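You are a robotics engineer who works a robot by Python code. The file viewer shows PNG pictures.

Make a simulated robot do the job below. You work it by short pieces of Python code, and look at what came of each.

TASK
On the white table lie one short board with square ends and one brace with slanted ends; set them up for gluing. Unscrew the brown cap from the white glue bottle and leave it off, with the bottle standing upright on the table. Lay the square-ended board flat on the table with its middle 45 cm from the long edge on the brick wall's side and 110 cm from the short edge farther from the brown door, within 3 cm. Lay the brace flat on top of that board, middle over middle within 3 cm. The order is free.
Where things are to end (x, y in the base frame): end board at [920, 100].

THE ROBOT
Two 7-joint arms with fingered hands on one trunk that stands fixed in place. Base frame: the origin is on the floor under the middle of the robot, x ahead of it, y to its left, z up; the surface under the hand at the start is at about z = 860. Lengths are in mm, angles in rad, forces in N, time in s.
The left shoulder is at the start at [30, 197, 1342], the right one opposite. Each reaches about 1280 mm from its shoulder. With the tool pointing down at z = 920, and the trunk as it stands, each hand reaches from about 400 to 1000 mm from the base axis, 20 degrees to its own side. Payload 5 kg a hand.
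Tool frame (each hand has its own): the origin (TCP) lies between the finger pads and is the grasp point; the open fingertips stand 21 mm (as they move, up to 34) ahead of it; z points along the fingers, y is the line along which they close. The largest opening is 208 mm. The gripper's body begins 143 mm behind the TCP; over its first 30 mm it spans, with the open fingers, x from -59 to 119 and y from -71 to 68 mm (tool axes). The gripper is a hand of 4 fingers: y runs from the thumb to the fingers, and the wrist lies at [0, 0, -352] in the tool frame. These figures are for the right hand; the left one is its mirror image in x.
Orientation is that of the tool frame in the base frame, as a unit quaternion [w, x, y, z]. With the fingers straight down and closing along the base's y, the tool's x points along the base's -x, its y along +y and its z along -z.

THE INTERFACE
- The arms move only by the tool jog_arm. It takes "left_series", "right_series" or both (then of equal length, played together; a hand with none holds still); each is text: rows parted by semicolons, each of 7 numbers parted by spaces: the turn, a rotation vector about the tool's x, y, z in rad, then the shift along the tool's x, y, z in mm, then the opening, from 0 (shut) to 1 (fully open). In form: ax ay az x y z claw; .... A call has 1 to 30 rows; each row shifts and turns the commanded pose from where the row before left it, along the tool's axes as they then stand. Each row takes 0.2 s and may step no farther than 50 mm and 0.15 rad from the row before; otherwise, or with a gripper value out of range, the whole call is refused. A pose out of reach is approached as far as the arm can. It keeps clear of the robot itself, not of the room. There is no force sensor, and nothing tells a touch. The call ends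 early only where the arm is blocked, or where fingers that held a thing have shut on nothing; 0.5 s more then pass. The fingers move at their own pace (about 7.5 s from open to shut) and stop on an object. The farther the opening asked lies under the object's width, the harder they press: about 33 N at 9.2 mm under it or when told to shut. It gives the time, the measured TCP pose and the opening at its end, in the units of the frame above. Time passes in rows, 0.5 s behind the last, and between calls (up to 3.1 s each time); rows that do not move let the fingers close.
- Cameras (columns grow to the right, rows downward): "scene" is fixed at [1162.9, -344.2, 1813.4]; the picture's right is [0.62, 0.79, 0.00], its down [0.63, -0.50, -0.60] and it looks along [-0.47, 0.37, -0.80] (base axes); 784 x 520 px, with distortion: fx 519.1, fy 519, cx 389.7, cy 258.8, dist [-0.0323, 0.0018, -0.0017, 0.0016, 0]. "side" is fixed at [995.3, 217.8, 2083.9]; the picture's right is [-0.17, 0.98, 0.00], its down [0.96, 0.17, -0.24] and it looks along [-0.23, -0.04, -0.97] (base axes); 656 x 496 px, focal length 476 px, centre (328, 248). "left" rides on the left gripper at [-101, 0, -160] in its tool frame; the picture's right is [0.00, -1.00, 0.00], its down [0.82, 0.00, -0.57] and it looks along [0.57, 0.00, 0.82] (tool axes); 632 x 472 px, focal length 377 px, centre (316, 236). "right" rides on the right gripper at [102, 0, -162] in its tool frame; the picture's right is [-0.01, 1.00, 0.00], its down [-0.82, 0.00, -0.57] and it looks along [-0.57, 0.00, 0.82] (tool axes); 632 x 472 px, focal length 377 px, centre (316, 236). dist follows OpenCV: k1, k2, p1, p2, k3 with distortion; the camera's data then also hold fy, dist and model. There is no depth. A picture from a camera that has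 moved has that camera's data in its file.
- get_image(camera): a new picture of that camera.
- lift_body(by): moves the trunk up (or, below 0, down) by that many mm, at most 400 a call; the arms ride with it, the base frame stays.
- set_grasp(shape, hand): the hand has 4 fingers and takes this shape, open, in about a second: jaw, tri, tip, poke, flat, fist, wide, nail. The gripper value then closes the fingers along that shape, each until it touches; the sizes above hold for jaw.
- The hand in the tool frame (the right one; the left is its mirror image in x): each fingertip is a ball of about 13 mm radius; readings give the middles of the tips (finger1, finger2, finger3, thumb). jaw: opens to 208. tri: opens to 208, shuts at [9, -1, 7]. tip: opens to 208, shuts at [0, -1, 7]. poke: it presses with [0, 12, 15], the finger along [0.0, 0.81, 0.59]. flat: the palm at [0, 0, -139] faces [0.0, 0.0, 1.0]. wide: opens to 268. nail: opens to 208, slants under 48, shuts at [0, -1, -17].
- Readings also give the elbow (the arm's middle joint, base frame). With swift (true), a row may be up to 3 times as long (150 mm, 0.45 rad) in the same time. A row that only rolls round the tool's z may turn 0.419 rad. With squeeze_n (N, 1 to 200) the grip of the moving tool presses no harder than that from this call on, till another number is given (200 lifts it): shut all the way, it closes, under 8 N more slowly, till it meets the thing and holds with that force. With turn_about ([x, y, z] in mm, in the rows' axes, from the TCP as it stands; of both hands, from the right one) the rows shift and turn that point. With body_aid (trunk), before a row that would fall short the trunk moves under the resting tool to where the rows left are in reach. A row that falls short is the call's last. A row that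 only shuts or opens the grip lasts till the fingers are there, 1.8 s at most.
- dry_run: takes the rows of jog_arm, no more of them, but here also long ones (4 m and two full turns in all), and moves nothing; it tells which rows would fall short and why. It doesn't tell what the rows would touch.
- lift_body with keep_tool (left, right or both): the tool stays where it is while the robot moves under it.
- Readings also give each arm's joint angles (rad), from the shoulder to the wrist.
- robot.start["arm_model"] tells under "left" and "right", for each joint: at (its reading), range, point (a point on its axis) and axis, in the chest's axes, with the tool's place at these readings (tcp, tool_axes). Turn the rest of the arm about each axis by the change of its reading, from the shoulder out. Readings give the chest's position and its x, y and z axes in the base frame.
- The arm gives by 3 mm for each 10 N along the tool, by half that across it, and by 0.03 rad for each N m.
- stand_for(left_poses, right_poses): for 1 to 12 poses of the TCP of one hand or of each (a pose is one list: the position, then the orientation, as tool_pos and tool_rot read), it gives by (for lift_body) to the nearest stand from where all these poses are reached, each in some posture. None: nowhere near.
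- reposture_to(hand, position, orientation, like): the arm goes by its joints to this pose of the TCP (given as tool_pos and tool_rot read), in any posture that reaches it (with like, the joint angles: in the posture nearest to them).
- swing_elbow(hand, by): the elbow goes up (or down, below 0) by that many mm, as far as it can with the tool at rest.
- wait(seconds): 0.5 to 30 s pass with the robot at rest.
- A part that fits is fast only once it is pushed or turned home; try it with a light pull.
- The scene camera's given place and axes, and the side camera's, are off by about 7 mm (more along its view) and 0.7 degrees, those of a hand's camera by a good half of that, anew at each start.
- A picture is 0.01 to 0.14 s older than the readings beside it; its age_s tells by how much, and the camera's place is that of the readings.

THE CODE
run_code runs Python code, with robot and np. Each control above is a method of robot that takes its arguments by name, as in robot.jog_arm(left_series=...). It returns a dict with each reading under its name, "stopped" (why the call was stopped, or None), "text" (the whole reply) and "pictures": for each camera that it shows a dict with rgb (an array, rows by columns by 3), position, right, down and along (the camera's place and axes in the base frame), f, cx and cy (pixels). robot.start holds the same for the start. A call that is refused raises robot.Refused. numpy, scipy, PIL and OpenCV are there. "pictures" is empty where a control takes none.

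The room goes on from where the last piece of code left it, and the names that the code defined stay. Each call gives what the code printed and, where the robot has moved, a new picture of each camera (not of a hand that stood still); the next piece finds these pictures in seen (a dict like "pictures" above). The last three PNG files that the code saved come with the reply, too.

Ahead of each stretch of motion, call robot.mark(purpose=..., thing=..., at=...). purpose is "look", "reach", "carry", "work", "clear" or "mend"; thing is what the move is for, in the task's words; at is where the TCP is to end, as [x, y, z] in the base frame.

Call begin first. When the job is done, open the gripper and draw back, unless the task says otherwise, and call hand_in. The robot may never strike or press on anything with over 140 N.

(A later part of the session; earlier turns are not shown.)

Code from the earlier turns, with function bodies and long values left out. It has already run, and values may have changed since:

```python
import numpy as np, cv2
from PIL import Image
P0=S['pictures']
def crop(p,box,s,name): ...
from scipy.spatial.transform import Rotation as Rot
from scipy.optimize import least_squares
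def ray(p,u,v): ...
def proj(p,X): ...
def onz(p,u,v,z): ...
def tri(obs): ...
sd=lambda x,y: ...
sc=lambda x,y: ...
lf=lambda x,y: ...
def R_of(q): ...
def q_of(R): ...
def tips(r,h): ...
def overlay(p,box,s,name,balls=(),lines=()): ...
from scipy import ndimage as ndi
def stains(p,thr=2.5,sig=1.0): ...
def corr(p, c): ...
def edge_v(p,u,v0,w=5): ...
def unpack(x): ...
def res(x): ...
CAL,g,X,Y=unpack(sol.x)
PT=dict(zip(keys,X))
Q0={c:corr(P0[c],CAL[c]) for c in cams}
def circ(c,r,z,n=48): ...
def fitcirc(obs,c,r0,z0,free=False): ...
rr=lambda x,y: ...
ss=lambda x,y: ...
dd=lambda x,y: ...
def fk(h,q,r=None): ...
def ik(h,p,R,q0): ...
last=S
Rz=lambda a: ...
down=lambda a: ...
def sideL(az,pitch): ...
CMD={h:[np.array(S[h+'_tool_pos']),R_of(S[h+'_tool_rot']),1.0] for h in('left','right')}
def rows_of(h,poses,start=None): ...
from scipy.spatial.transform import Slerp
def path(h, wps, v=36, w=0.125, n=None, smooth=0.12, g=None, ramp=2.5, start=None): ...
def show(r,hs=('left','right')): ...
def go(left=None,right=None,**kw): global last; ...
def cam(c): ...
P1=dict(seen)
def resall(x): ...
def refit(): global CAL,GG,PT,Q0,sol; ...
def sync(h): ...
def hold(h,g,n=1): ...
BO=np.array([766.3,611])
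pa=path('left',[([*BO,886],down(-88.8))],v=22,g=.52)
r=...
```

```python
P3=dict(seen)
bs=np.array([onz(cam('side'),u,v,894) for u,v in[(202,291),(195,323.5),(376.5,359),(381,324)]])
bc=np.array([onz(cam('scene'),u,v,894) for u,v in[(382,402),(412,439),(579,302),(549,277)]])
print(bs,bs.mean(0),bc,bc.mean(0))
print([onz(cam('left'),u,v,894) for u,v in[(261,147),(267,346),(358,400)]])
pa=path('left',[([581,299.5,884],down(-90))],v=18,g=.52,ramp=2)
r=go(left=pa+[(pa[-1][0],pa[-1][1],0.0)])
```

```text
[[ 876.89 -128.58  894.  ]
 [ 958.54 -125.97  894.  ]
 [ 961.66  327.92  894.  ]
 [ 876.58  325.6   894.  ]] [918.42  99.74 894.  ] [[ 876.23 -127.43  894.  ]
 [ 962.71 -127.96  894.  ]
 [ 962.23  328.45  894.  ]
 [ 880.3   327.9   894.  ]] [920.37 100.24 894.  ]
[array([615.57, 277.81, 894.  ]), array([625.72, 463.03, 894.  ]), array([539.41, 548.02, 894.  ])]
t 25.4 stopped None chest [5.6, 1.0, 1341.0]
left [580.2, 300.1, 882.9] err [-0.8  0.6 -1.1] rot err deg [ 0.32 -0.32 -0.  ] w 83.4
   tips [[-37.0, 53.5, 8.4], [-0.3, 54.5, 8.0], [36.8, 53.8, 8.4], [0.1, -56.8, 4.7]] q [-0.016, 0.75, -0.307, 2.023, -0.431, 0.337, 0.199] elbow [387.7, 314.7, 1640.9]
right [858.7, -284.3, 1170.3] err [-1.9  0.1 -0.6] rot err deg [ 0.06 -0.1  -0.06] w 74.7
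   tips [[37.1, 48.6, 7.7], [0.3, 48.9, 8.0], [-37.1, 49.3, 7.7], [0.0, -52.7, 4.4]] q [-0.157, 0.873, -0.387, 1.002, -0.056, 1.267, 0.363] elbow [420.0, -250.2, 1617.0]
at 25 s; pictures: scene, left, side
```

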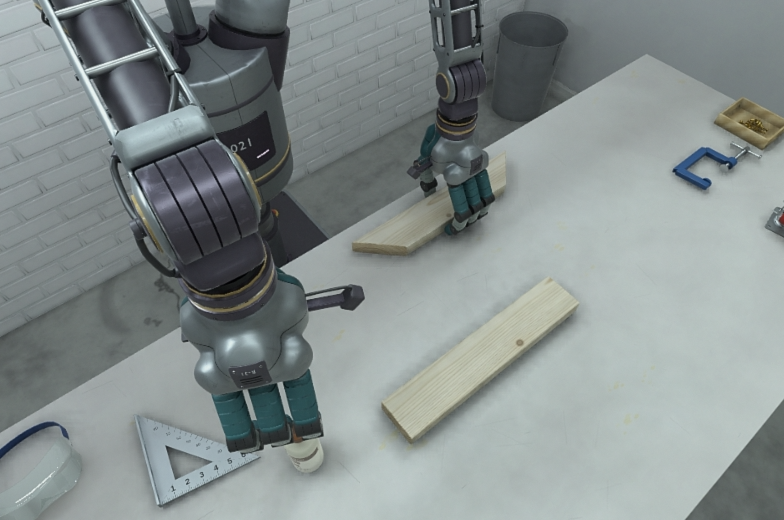

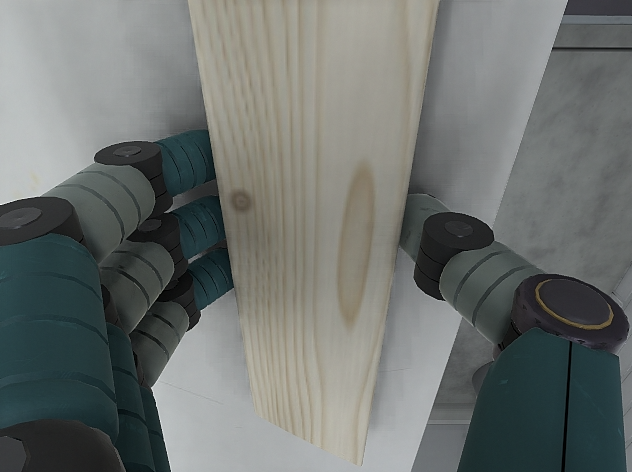

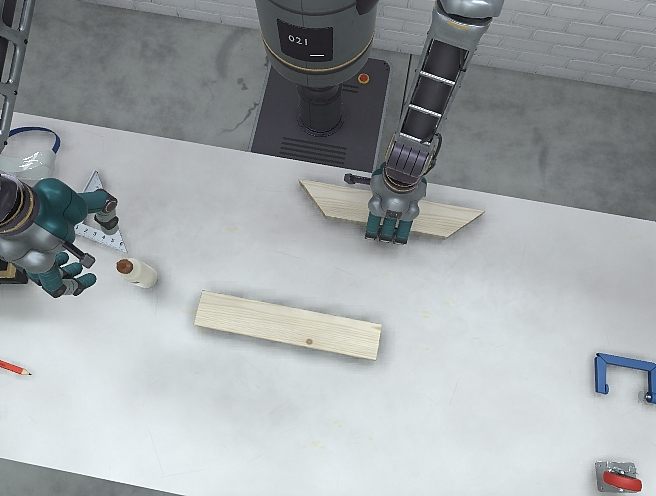

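```python
for k,b in(('bo2',(841,535)),('bo1',(729,445)),('br1',(90,523)),('br2',(304,542))):
    s=least_squares(lambda t:proj(Q0['scene'],PT[k]-[0,0,t[0]])[0]-sc(*b)[1:],[30]); print(k,s.x,s.fun)
robot.mark(purpose='carry',thing='brace',at=[920,100,920])
r=go(left=path('left',[([584,298,985],down(-90)),([915,103,990],down(-90)),([920,100,942],down(-90))],v=32,smooth=.08))
```

```text
bo2 [27.74] [-0.19 -0.07]
bo1 [29.56] [-0.14 -0.04]
br1 [30.83] [ 0.94 -0.08]
br2 [31.66] [0.46 0.02]
t 30.6 stopped None chest [7.8, 1.0, 1341.0]
left [918.6, 98.2, 941.7] err [-1.4 -1.8 -0.3] rot err deg [ 0.41 -0.08 -0.16] w 83.3
   tips [[-37.0, 53.5, 8.4], [-0.3, 54.5, 8.0], [36.8, 53.8, 8.4], [0.1, -56.8, 4.7]] q [-0.14, 1.297, -0.14, 0.749, -0.244, 1.14, 0.204] elbow [497.6, 173.7, 1447.6]
right [858.9, -285.1, 1170.1] err [-1.7 -0.7 -0.8] rot err deg [ 0.16 -0.04 -0.06] w 74.7
   tips [[37.1, 48.6, 7.7], [0.3, 48.9, 8.0], [-37.1, 49.3, 7.7], [0.0, -52.7, 4.4]] q [-0.159, 0.867, -0.387, 1.009, -0.058, 1.264, 0.363] elbow [421.1, -248.5, 1619.9]
at 31 s; pictures: scene, left, side
```

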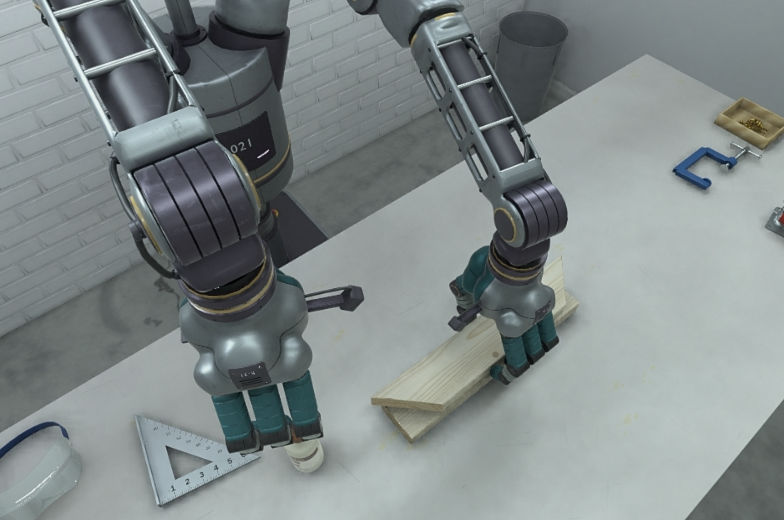

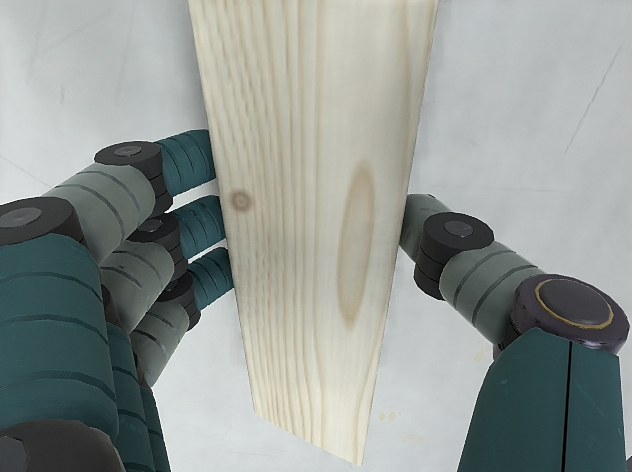

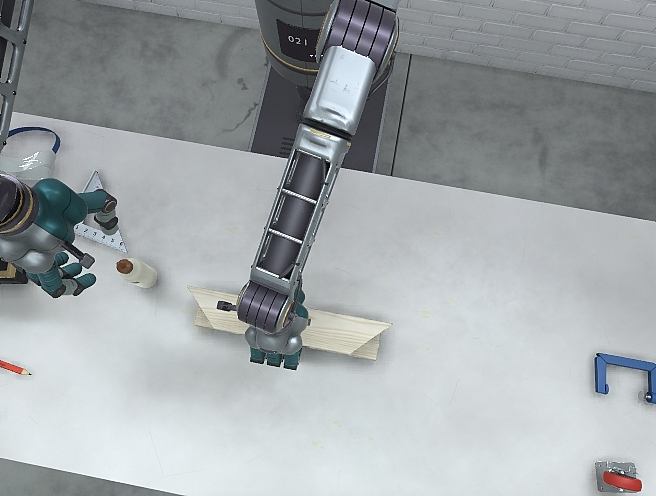

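```python
P5=dict(seen)
crop(P3['scene'],(370,385,440,455),14,'a.png')
crop(P0['left'],(270,95,370,185),11,'b.png')
crop(P3['scene'],(345,225,425,265),14,'c.png')
```

```text
at 31 s; pictures: a.png, b.png, c.png
```

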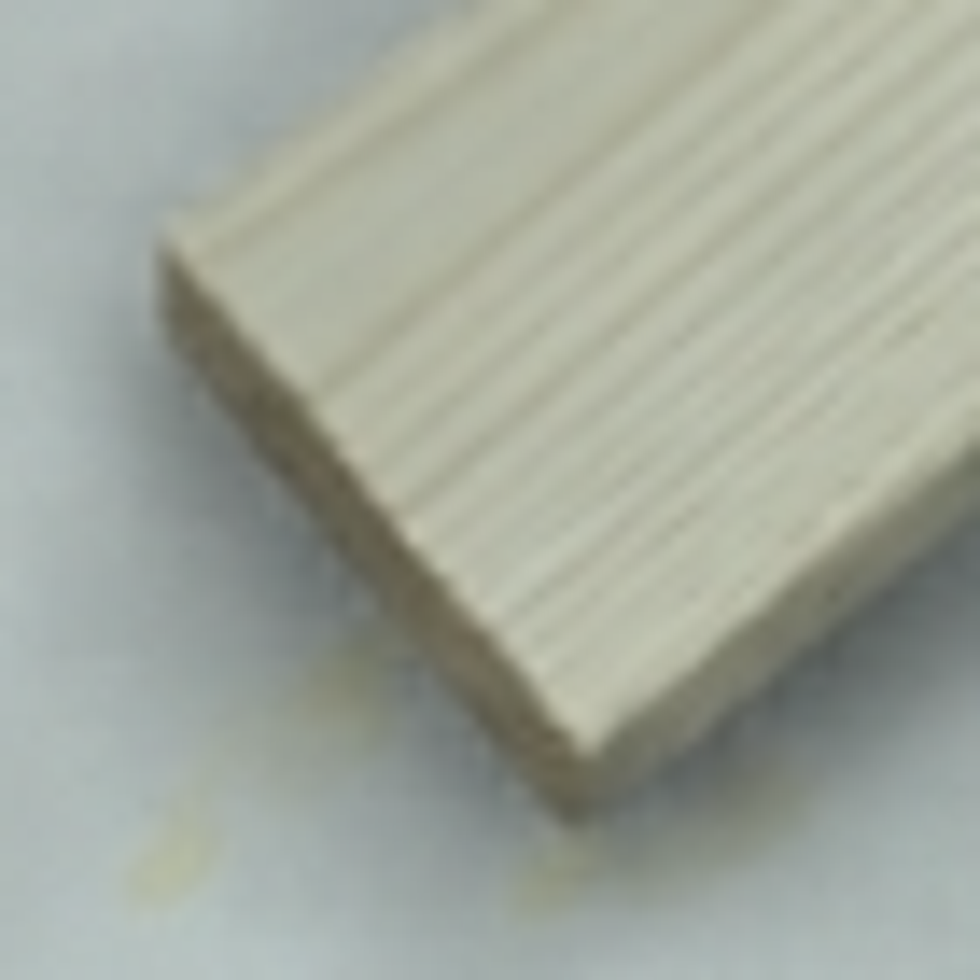

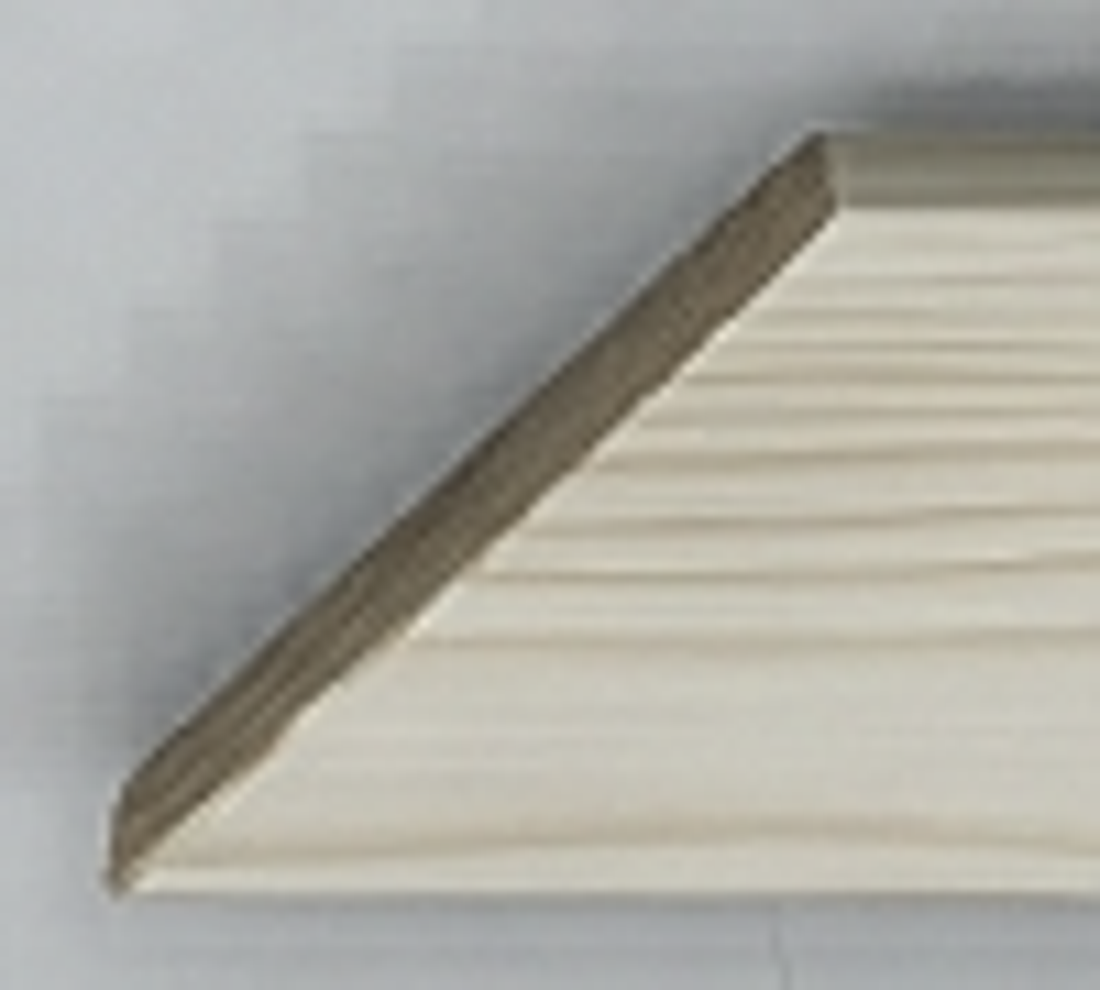

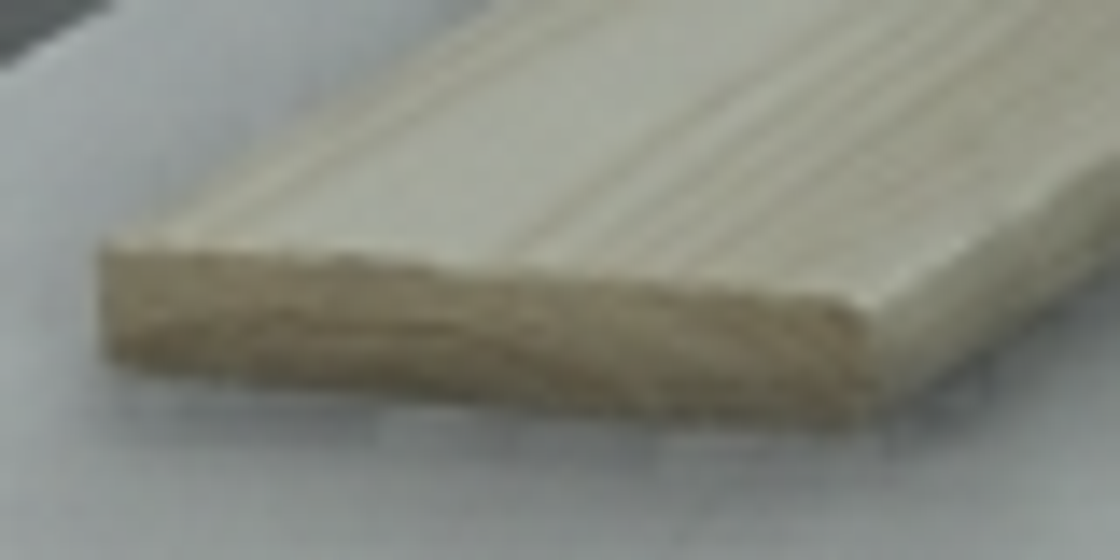

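```python
def thick(p,t1,t2,b,zt=894):
    A,Bb=onz(p,*t1,zt),onz(p,*t2,zt); n=np.cross(Bb-A,[0,0,1]); o,d=ray(p,*b); return zt-(o+d*((A-o)@n)/(d@n))[2]
f=lambda x,y:(345+x/14,225+y/14); print(thick(Q0['scene'],f(200,249),f(800,297),f(560,408)))
f=lambda x,y:(270+x/11,95+y/11); print(thick(Q0['left'],f(800,252),f(340,690),f(500,430)))
f=lambda x,y:(370+x/14,385+y/14); print(thick(Q0['scene'],f(200,272),f(560,718),f(350,570)))
```

```text
34.695731228158024
37.2756929295341
41.412912580533884
at 31 s; pictures: none, as the robot has not moved
```

```python
r=go(left=path('left',[([920,100.5,919],down(-90))],v=8,ramp=2))
assert r['stopped'] is None
robot.mark(purpose='clear',thing='brace',at=[920,100,919])
r=go(left=hold('left',.53))
def balls(h,w):
    s=-1 if h=='left' else 1; o=[]
    for x,sg in((-37,1),(0,1),(37,1),(0,-1)):
        ch=np.array([[x,sg*(w/2+13),8,13],[x,sg*(w/2+43),-20,17],[x,sg*(w/3+65),-70,18],[x,sg*55,-135,20]])
        for i in range(3):
            for t in(0,.33,.66): o.append(ch[i]*(1-t)+ch[i+1]*t)
    for x in(-28,28):
        for y in(-39,39): o.append([x,y,-180,40])
    o+=[[0,0,-250,55],[0,0,-352,85],[s*101,0,-160,24],[s*75,0,-175,15]]
    return np.array(o,float)
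def boxd(X,lo,hi): return np.linalg.norm(np.maximum(0,np.maximum(lo-X,X-hi)),axis=1)
BT=np.array([864.,-287.])
def clear(h,poses,w):
    b=balls(h,w)
    for P,R,g in poses:
        X=P+b[:,:3]@R.T
        dz=np.maximum(0,X[:,2]-1040); dr=np.maximum(0,np.linalg.norm(X[:,:2]-BT,axis=1)-29)
        print(P.round(),'table %.0f stack %.0f bottle %.0f'%((X[:,2]-b[:,3]).min()-860,(boxd(X,np.array([875,-150,860]),np.array([965,350,932]))-b[:,3]).min(),(np.hypot(dz,dr)-b[:,3]).min()))
RS=sideL(-27,12); GL=np.r_[BT,916]-RS[:,2]*4
mid=lambda A,Bm,t:Slerp([0,1],Rot.from_matrix([A,Bm]))(t).as_matrix()
pa=path('left',[([918,98,1005],down(-90)),([790,-70,1030],mid(down(-90),RS,.55)),(GL-RS[:,2]*115+[0,0,12],RS),(GL-RS[:,2]*85,RS)],v=36,w=.13,smooth=.07,g=.45)
print(len(pa)); clear('left',pa,105)
print(robot.dry_run(left_series=rows_of('left',pa+[(GL,RS,.45)]))['text'])
```

```text
t 31.9 stopped None chest [7.4, 1.0, 1341.0]
left [920.3, 100.7, 920.9] err [0.3 0.2 1.9] rot err deg [ 0.41 -0.24 -0.16] w 83.3
   tips [[-37.0, 53.5, 8.4], [-0.3, 54.5, 8.0], [36.8, 53.8, 8.4], [0.1, -56.8, 4.7]] q [-0.131, 1.319, -0.141, 0.747, -0.246, 1.114, 0.204] elbow [500.6, 169.3, 1435.7]
right [858.6, -285.1, 1170.3] err [-2.  -0.7 -0.6] rot err deg [ 0.16 -0.04 -0.06] w 74.7
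   tips [[37.1, 48.6, 7.7], [0.3, 48.9, 8.0], [-37.1, 49.3, 7.7], [0.0, -52.7, 4.4]] q [-0.159, 0.867, -0.387, 1.009, -0.058, 1.264, 0.363] elbow [421.1, -248.5, 1619.9]
t 33.3 stopped None chest [7.4, 0.9, 1341.0]
left [919.7, 99.5, 919.4] err [-0.3 -1.   0.4] rot err deg [ 0.49  0.   -0.16] w 109.5
   tips [[-36.2, 67.8, 8.9], [0.1, 66.7, 8.4], [37.2, 67.5, 8.6], [-0.2, -69.9, 6.2]] q [-0.129, 1.326, -0.141, 0.738, -0.244, 1.121, 0.202] elbow [500.8, 172.1, 1432.0]
right [859.6, -286.3, 1170.1] err [-1.  -1.9 -0.8] rot err deg [ 0.16 -0.04 -0.06] w 74.7
   tips [[37.1, 48.6, 7.7], [0.3, 48.9, 8.0], [-37.1, 49.3, 7.7], [0.0, -52.7, 4.4]] q [-0.159, 0.869, -0.387, 1.009, -0.058, 1.264, 0.363] elbow [419.5, -249.6, 1621.4]
19
[920. 100. 926.] table 45 stack 7 bottle 243
[919. 100. 948.] table 67 stack 8 bottle 247
[917.  97. 979.] table 98 stack 30 bottle 255
[ 909.   86. 1001.] table 118 stack 49 bottle 260
[ 894.   67. 1010.] table 124 stack 57 bottle 259
[ 876.   44. 1013.] table 125 stack 59 bottle 256
[ 859.   20. 1017.] table 126 stack 62 bottle 253
[ 841.   -3. 1020.] table 129 stack 64 bottle 230
[ 823.  -26. 1023.] table 131 stack 65 bottle 207
[ 806.  -50. 1027.] table 134 stack 69 bottle 187
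[ 793.  -75. 1024.] table 133 stack 70 bottle 167
[ 784. -101. 1015.] table 121 stack 66 bottle 145
[ 779. -129. 1002.] table 105 stack 60 bottle 122
[ 774. -157.  989.] table 88 stack 58 bottle 104
[ 769. -185.  976.] table 72 stack 60 bottle 91
[ 766. -212.  963.] table 55 stack 64 bottle 84
[ 769. -235.  949.] table 38 stack 62 bottle 73
[ 781. -245.  938.] table 27 stack 51 bottle 60
[ 786. -247.  935.] table 24 stack 46 bottle 55
every row is in reach
left fingertips at the last pose, as now bent (base frame): [[905.0, -232.0, 950.0], [898.0, -230.0, 914.0], [891.0, -226.0, 877.0], [833.0, -350.0, 914.0]]
at 33 s; pictures: scene, left, side
```

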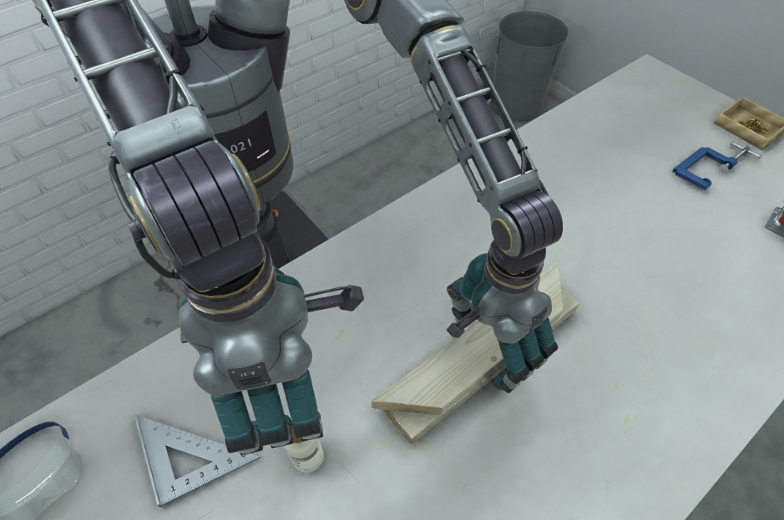

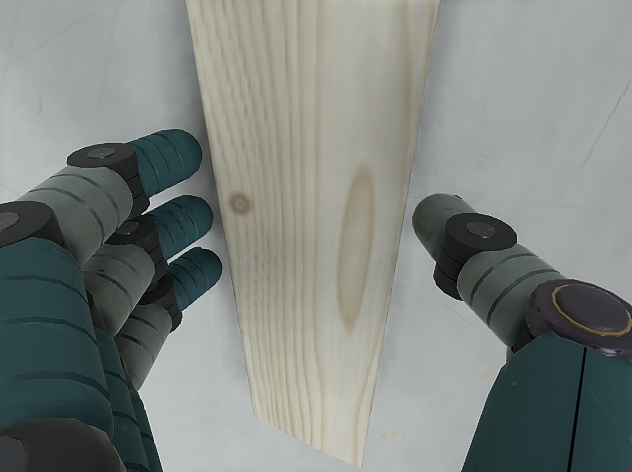

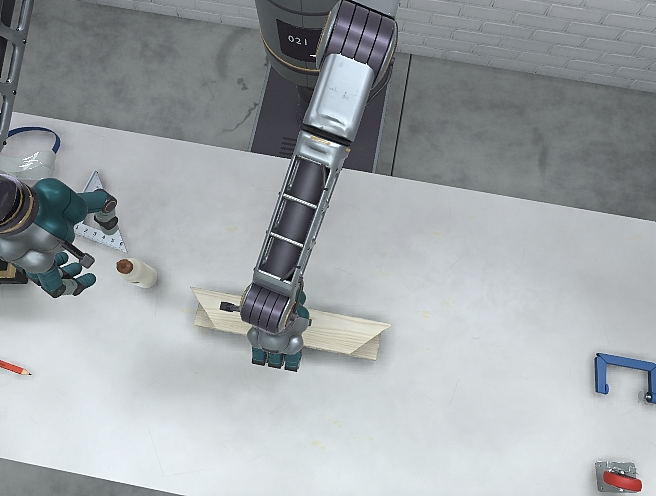

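```python
GL=np.r_[BT,918]-RS[:,2]*5
pa=path('left',[([918,98,1005],down(-90)),([785,-55,1025],mid(down(-90),RS,.6)),(GL-RS[:,2]*115+[0,0,12],RS),(GL-RS[:,2]*80,RS)],v=34,w=.125,smooth=.07,g=.44)
pa=[(P,R,.53 if i<4 else g) for i,(P,R,g) in enumerate(pa)]
def handgap(pl,wl,pr,wr):
    a,b=balls('left',wl),balls('right',wr); A=pl[0]+a[:,:3]@pl[1].T; Bq=pr[0]+b[:,:3]@pr[1].T
    return (np.linalg.norm(A[:,None]-Bq[None],axis=2)-a[:,3][:,None]-b[:,3][None]).min()
gaps=[round(handgap(p,105,CMD['right'],75)) for p in pa]; print(gaps)
assert min(gaps)>30
robot.mark(purpose='reach',thing='white glue bottle',at=GL.round().tolist())
r=go(left=pa)
```

```text
[190, 186, 184, 187, 194, 187, 183, 182, 185, 182, 178, 174, 168, 159, 150, 145, 145, 148, 149, 143, 141]
t 38.6 stopped None chest [6.7, -1.5, 1342.7]
left [788.6, -247.9, 932.3] err [-1.32  1.35 -3.37] rot err deg [ 0.45 -0.09  0.15] w 91.1
   tips [[-37.6, 57.9, 7.6], [0.4, 57.5, 9.1], [37.4, 58.7, 9.2], [0.4, -60.5, 6.0]] q [0.215, 1.573, 0.545, 1.836, -0.29, -1.225, 0.588] elbow [501.0, 261.3, 1280.8]
right [859.7, -286.3, 1170.0] err [-0.9 -1.9 -0.9] rot err deg [ 0.16 -0.04 -0.06] w 74.7
   tips [[37.1, 48.6, 7.7], [0.3, 48.9, 8.0], [-37.1, 49.3, 7.7], [0.0, -52.7, 4.4]] q [-0.157, 0.873, -0.386, 1.004, -0.058, 1.264, 0.363] elbow [420.7, -248.5, 1617.0]
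at 39 s; pictures: scene, left, side
```

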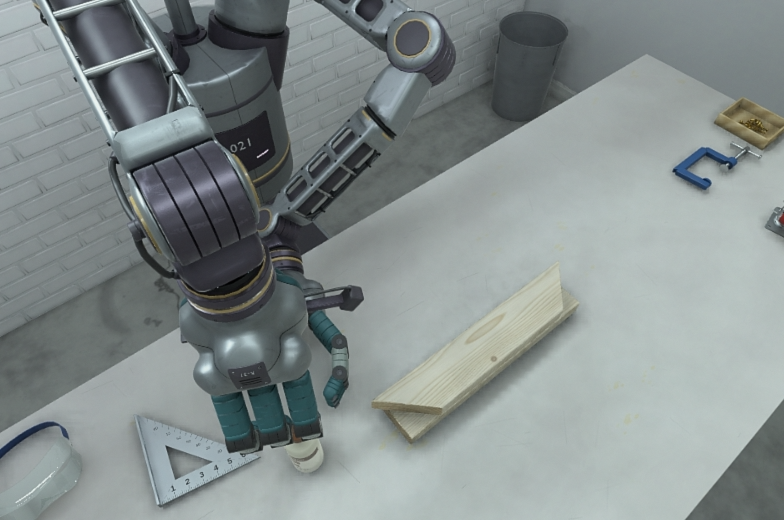

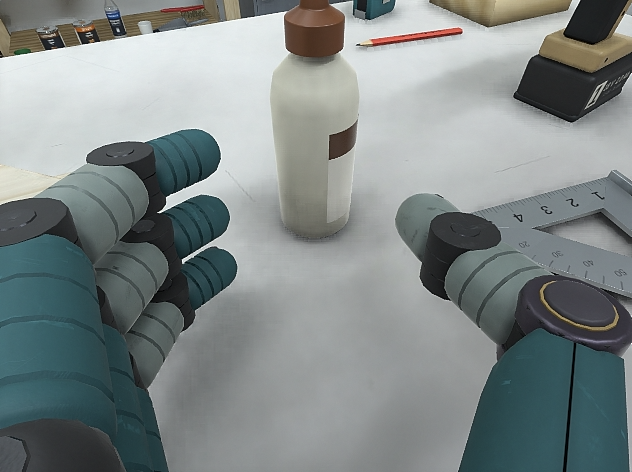

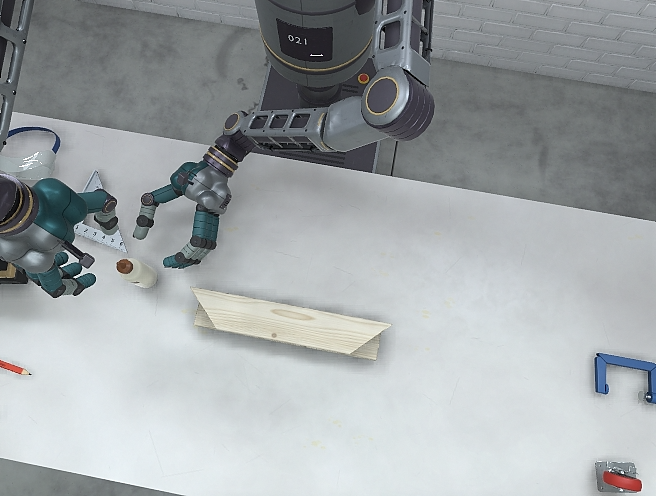

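```python
P6=dict(seen)
L=[circ(BT,16.3,993),circ(BT,16.3,1007),circ(BT,28.5,862),circ(BT,28.5,952.5)]
overlay(cam('left'),(240,0,400,250),4.5,'a.png',lines=L)
crop(seen['left'],(260,0,370,110),9,'b.png')
overlay(corr(P1['right'],CAL['right']),(270,40,380,170),8,'c.png',lines=L)
print(fk('left',last['left_joint angles'])[0])
```

```text
[ 785.57 -249.67  938.43]
at 39 s; pictures: a.png, b.png, c.png
```

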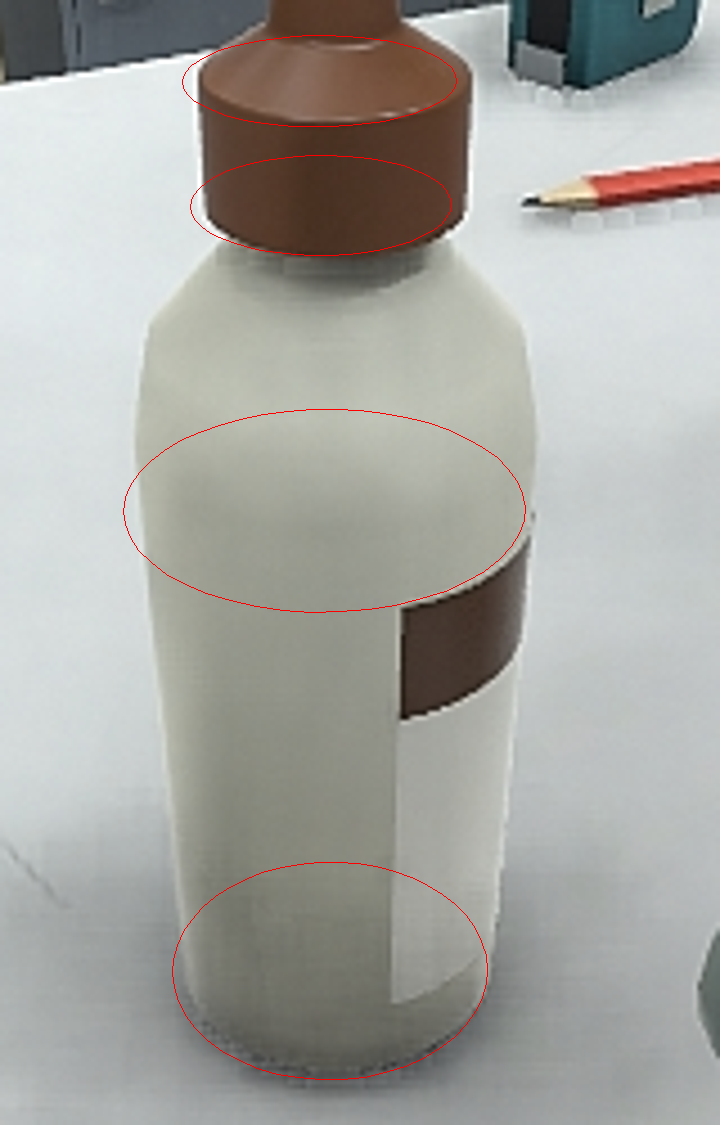

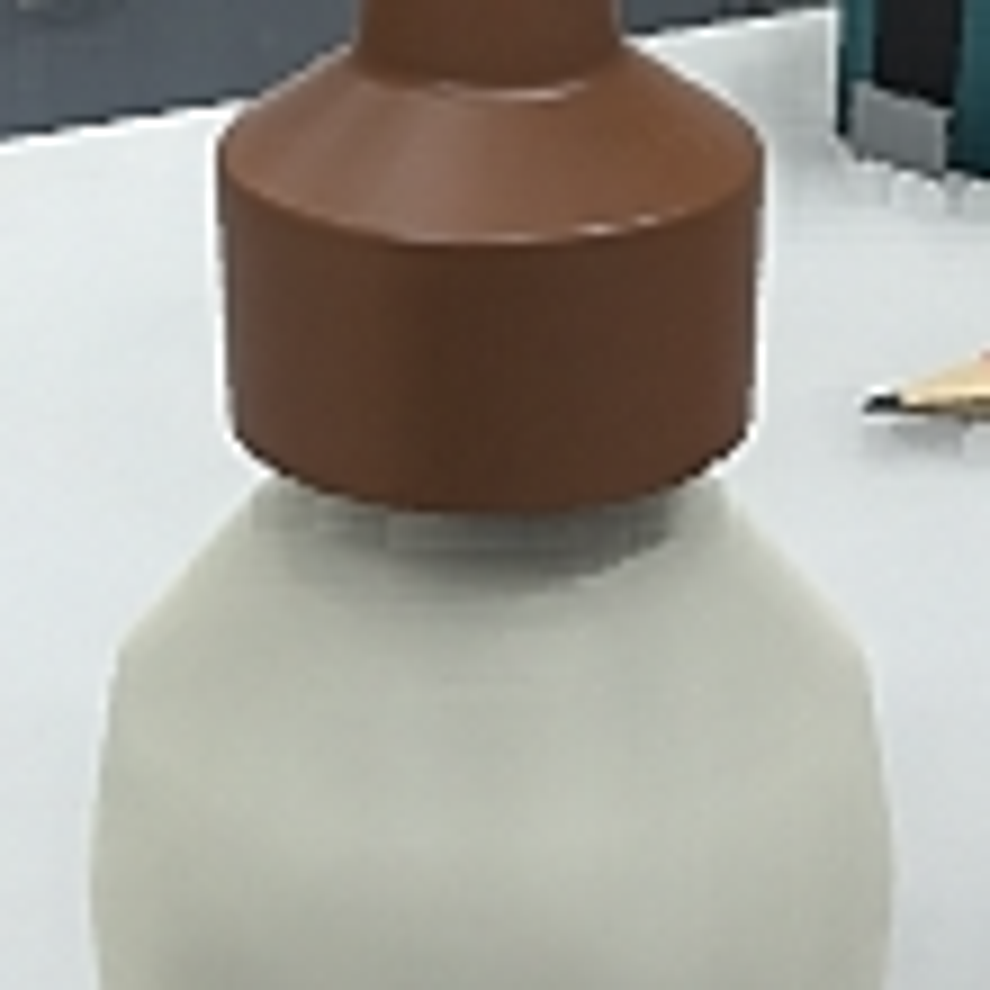

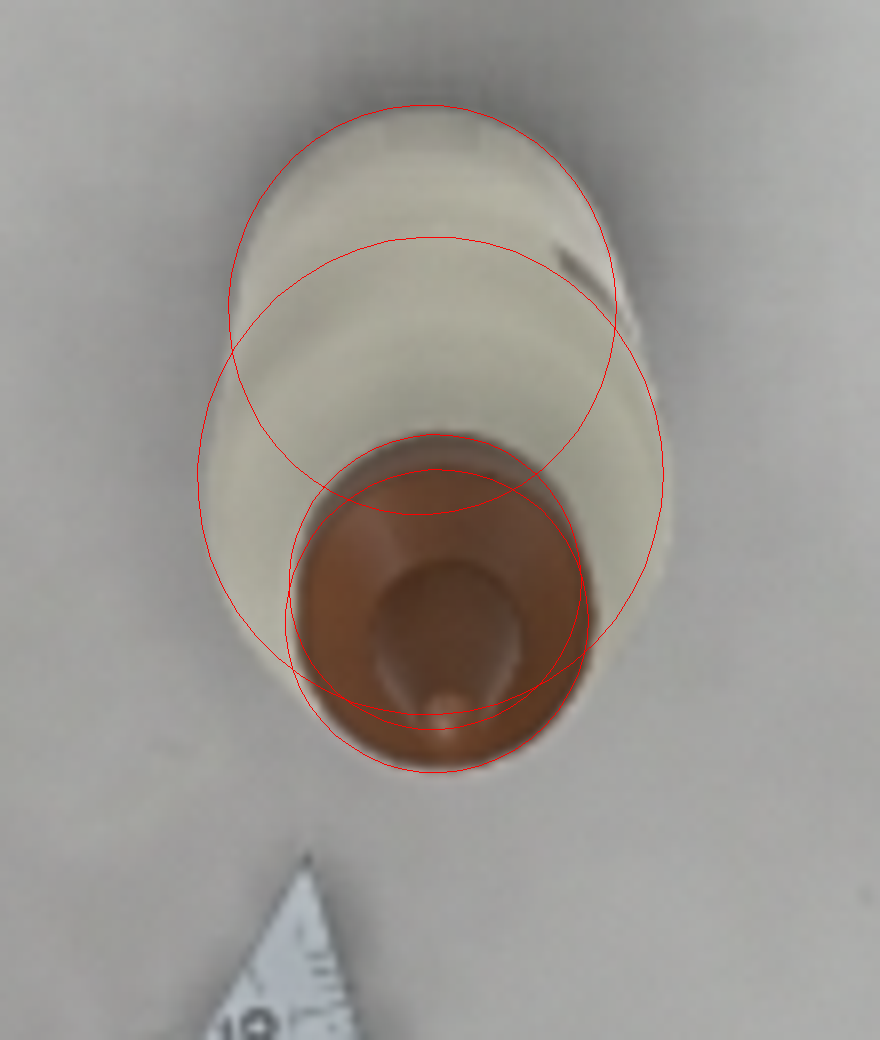

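```python
BT=np.array([864.,-287.7])
GL=np.r_[BT,918.5]-RS[:,2]*4.5
r=go(left=path('left',[(GL+[0,-.7,0],RS)],v=18,ramp=2,g=.37))
assert r['stopped'] is None
r=go(left=hold('left',0.0),squeeze_n=26)
print(tips(r,'left'))
```

```text
t 40.5 stopped None chest [6.9, -1.7, 1342.7]
left [859.0, -287.4, 916.0] err [-1.08 -1.   -3.44] rot err deg [ 0.33 -0.23  0.07] w 76.9
   tips [[-37.0, 50.2, 7.7], [-0.3, 50.9, 8.1], [37.4, 50.3, 8.5], [0.1, -54.3, 6.3]] q [0.145, 1.632, 0.569, 1.595, -0.272, -1.073, 0.618] elbow [503.4, 218.9, 1267.9]
right [859.6, -286.3, 1170.1] err [-1.  -1.9 -0.8] rot err deg [ 0.16 -0.04 -0.06] w 74.7
   tips [[37.1, 48.6, 7.7], [0.3, 48.9, 8.0], [-37.1, 49.3, 7.7], [0.0, -52.7, 4.4]] q [-0.157, 0.873, -0.387, 1.005, -0.058, 1.264, 0.365] elbow [420.7, -248.5, 1617.0]
t 42.4 stopped None chest [6.8, -1.8, 1342.7]
left [858.9, -287.5, 915.8] err [-1.18 -1.1  -3.64] rot err deg [ 0.54 -0.11  0.22] w 50.8
   tips [[-37.0, 36.4, 7.8], [-0.2, 38.7, 7.3], [37.1, 39.2, 7.3], [-0.8, -37.8, 4.3]] q [0.145, 1.632, 0.569, 1.595, -0.271, -1.073, 0.618] elbow [503.4, 218.9, 1267.9]
right [859.6, -286.6, 1170.0] err [-1.  -2.2 -0.9] rot err deg [ 0.16 -0.04 -0.06] w 74.7
   tips [[37.1, 48.6, 7.7], [0.3, 48.9, 8.0], [-37.1, 49.3, 7.7], [0.0, -52.7, 4.4]] q [-0.157, 0.873, -0.386, 1.005, -0.058, 1.264, 0.365] elbow [420.7, -248.5, 1617.0]
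[[ 888.91 -262.24  950.67]
 [ 882.75 -256.18  914.82]
 [ 876.13 -251.89  878.36]
 [ 845.77 -323.21  915.33]]
at 42 s; pictures: scene, left, side
```

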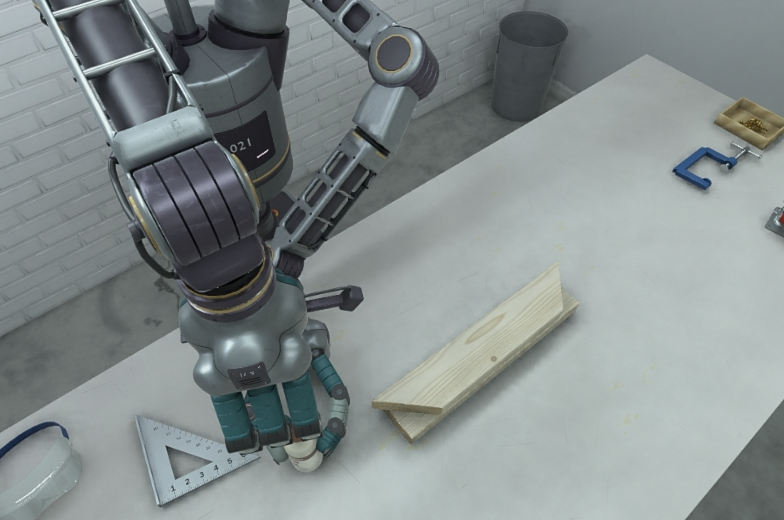

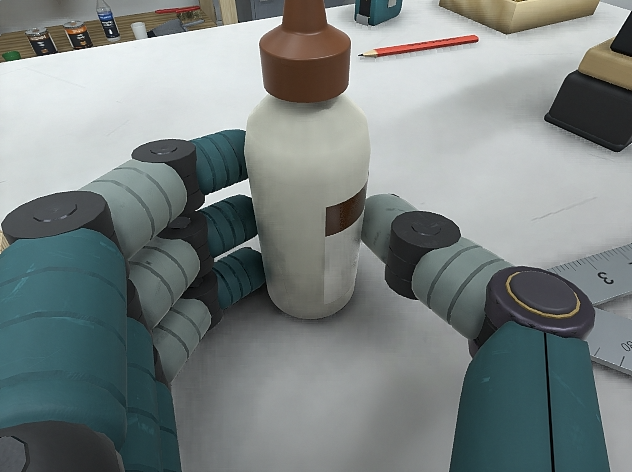

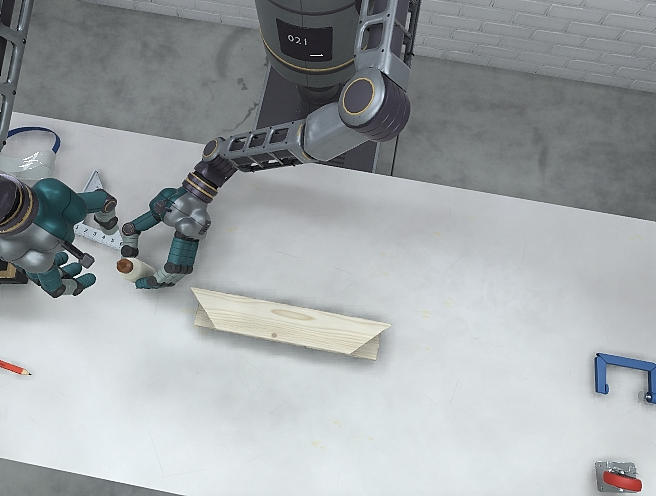

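```python
P7=dict(seen)
gi=robot.get_image(camera='right'); P7['right']=gi['pictures']['right']
L=[circ(BT,16.2,993),circ(BT,16.2,1008),circ(BT,27.5,862),circ(BT,27.5,952.5)]
overlay(corr(P7['left'],CAL['left']),(220,0,400,330),3.5,'a.png',lines=L)
overlay(corr(P7['right'],CAL['right']),(270,40,380,170),8,'b.png',lines=L)
Image.fromarray(P7['right']['rgb']).save('c.png')
def brown(p,box):
    a=p['rgb'][box[1]:box[3],box[0]:box[2]].astype(float); m=(a[...,0]-a[...,2]>18)&(a[...,0]>1.25*a[...,1])
    c=ndi.center_of_mass(ndi.binary_fill_holes(m)); return c[1]+box[0]+.5,c[0]+box[1]+.5
for P in(P1,P7):
    print(onz(corr(P['right'],CAL['right']),*brown(P['right'],(295,85,355,145)),1002),onz(corr(P['side'],CAL['side']),*brown(P['side'],(112,255,137,277)),1005))
for a in range(-290,100,15): print(a,round(handgap(CMD['left'],52,(np.r_[BT,1006],down(a)),30)),round(handgap(CMD['left'],52,(np.r_[BT,1006],down(a)),55)))
```

```text
[ 864.76 -287.52 1002.  ] [ 864.89 -285.12 1005.  ]
[ 863.14 -288.09 1002.  ] [ 863.79 -284.9  1005.  ]
-290 22 21
-275 20 12
-260 22 16
-245 21 21
-230 20 18
-215 20 16
-200 20 15
-185 22 17
-170 26 22
-155 30 29
-140 29 33
-125 23 21
-110 20 21
-95 16 20
-80 14 15
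-65 14 12
-50 18 12
-35 20 14
-20 20 15
-5 20 17
10 16 13
25 14 11
40 14 11
55 18 16
70 22 21
85 20 12
at 42 s; pictures: a.png, b.png, c.png
```

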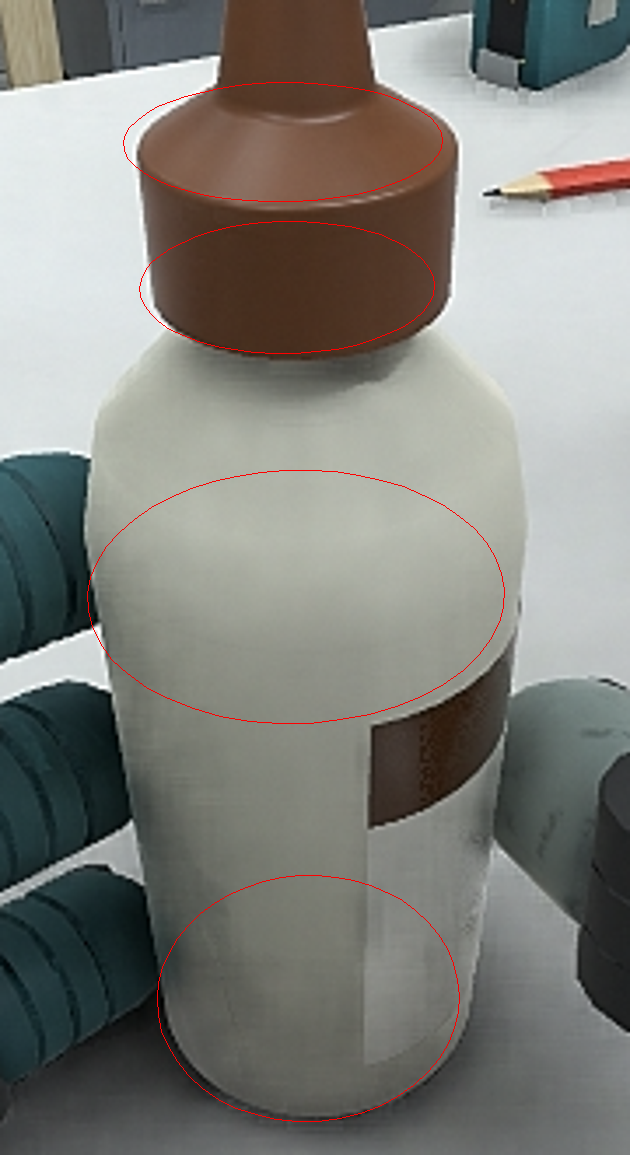

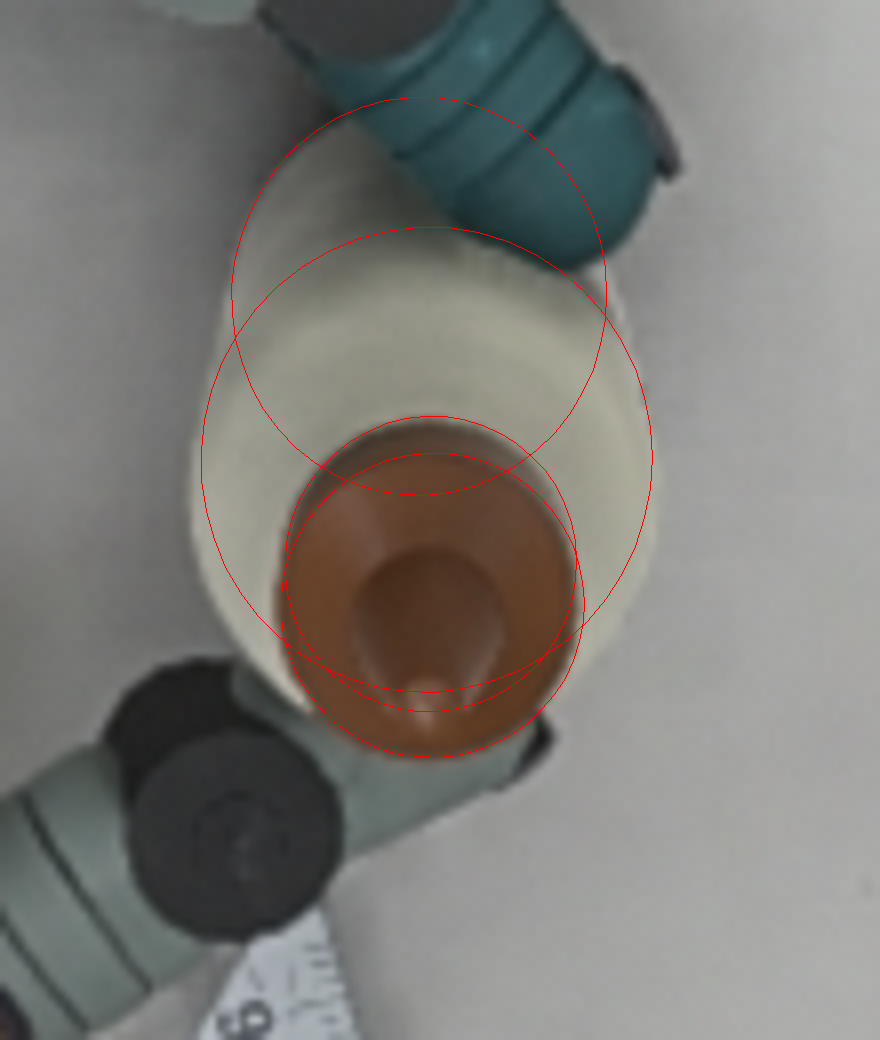

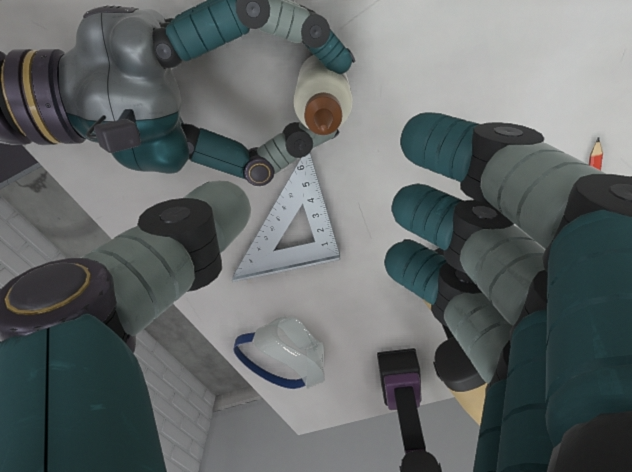

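```python
BT=np.array([863.5,-288.2])
b=balls('left',51); Xb=np.array(last['left_tool_pos'])+b[:,:3]@R_of(last['left_tool_rot']).T
overlay(corr(P7['right'],CAL['right']),(40,0,380,200),4,'a.png',balls=list(zip(Xb,b[:,3])))
overlay(corr(P7['side'],CAL['side']),(100,160,240,300),7,'b.png',balls=list(zip(Xb,b[:,3])))
RP=[(np.r_[BT,1050],down(-255),.27),(np.r_[BT,1006],down(-255),.27)]+[(np.r_[BT,1006],down(a),.15) for a in range(-235,126,20)]
print(robot.dry_run(right_series=rows_of('right',RP))['text'])
print(last['text'])
```

```text
right hand would fall short: row 21 (row 21: joint 7 at its end (1 is at the shoulder); short by 0.0 mm and 0.297 rad; another posture of the arm reaches the last pose; with body_aid the robot looks for a place from which the rows are in reach)
right fingertips at the last pose, as now bent (base frame): [[843.0, -346.0, 998.0], [822.0, -316.0, 998.0], [801.0, -286.0, 998.0], [905.0, -258.0, 1001.0]]
time: 42.4
left_tool_pos: [858.9, -287.5, 915.8]
left_tool_rot: [0.612, 0.183, 0.756, -0.142]
left_gripper_width: 50.8
left_shape: jaw
left_fingertips: [[-37.0, 36.4, 7.8], [-0.2, 38.7, 7.3], [37.1, 39.2, 7.3], [-0.8, -37.8, 4.3]]
left_joint angles: [0.145, 1.632, 0.569, 1.595, -0.271, -1.073, 0.618]
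left_elbow: [503.4, 218.9, 1267.9]
right_tool_pos: [859.6, -286.6, 1170.0]
right_tool_rot: [-0.001, 0.844, 0.536, 0.001]
right_gripper_width: 74.7
right_shape: jaw
right_fingertips: [[37.1, 48.6, 7.7], [0.3, 48.9, 8.0], [-37.1, 49.3, 7.7], [0.0, -52.7, 4.4]]
right_joint angles: [-0.157, 0.873, -0.386, 1.005, -0.058, 1.264, 0.365]
right_elbow: [420.7, -248.5, 1617.0]
left joints allow a turn about the tool's z of: [4.887, -2.967]
trunk travel left (down, up): [-195.0, 295.0]
chest position: [6.8, -1.8, 1342.7]
chest axes: [[1.0, 0.0, -0.005], [0.0, 1.0, 0.0012], [0.005, -0.0012, 1.0]]
at 42 s; pictures: scene, side, a.png, b.png
```

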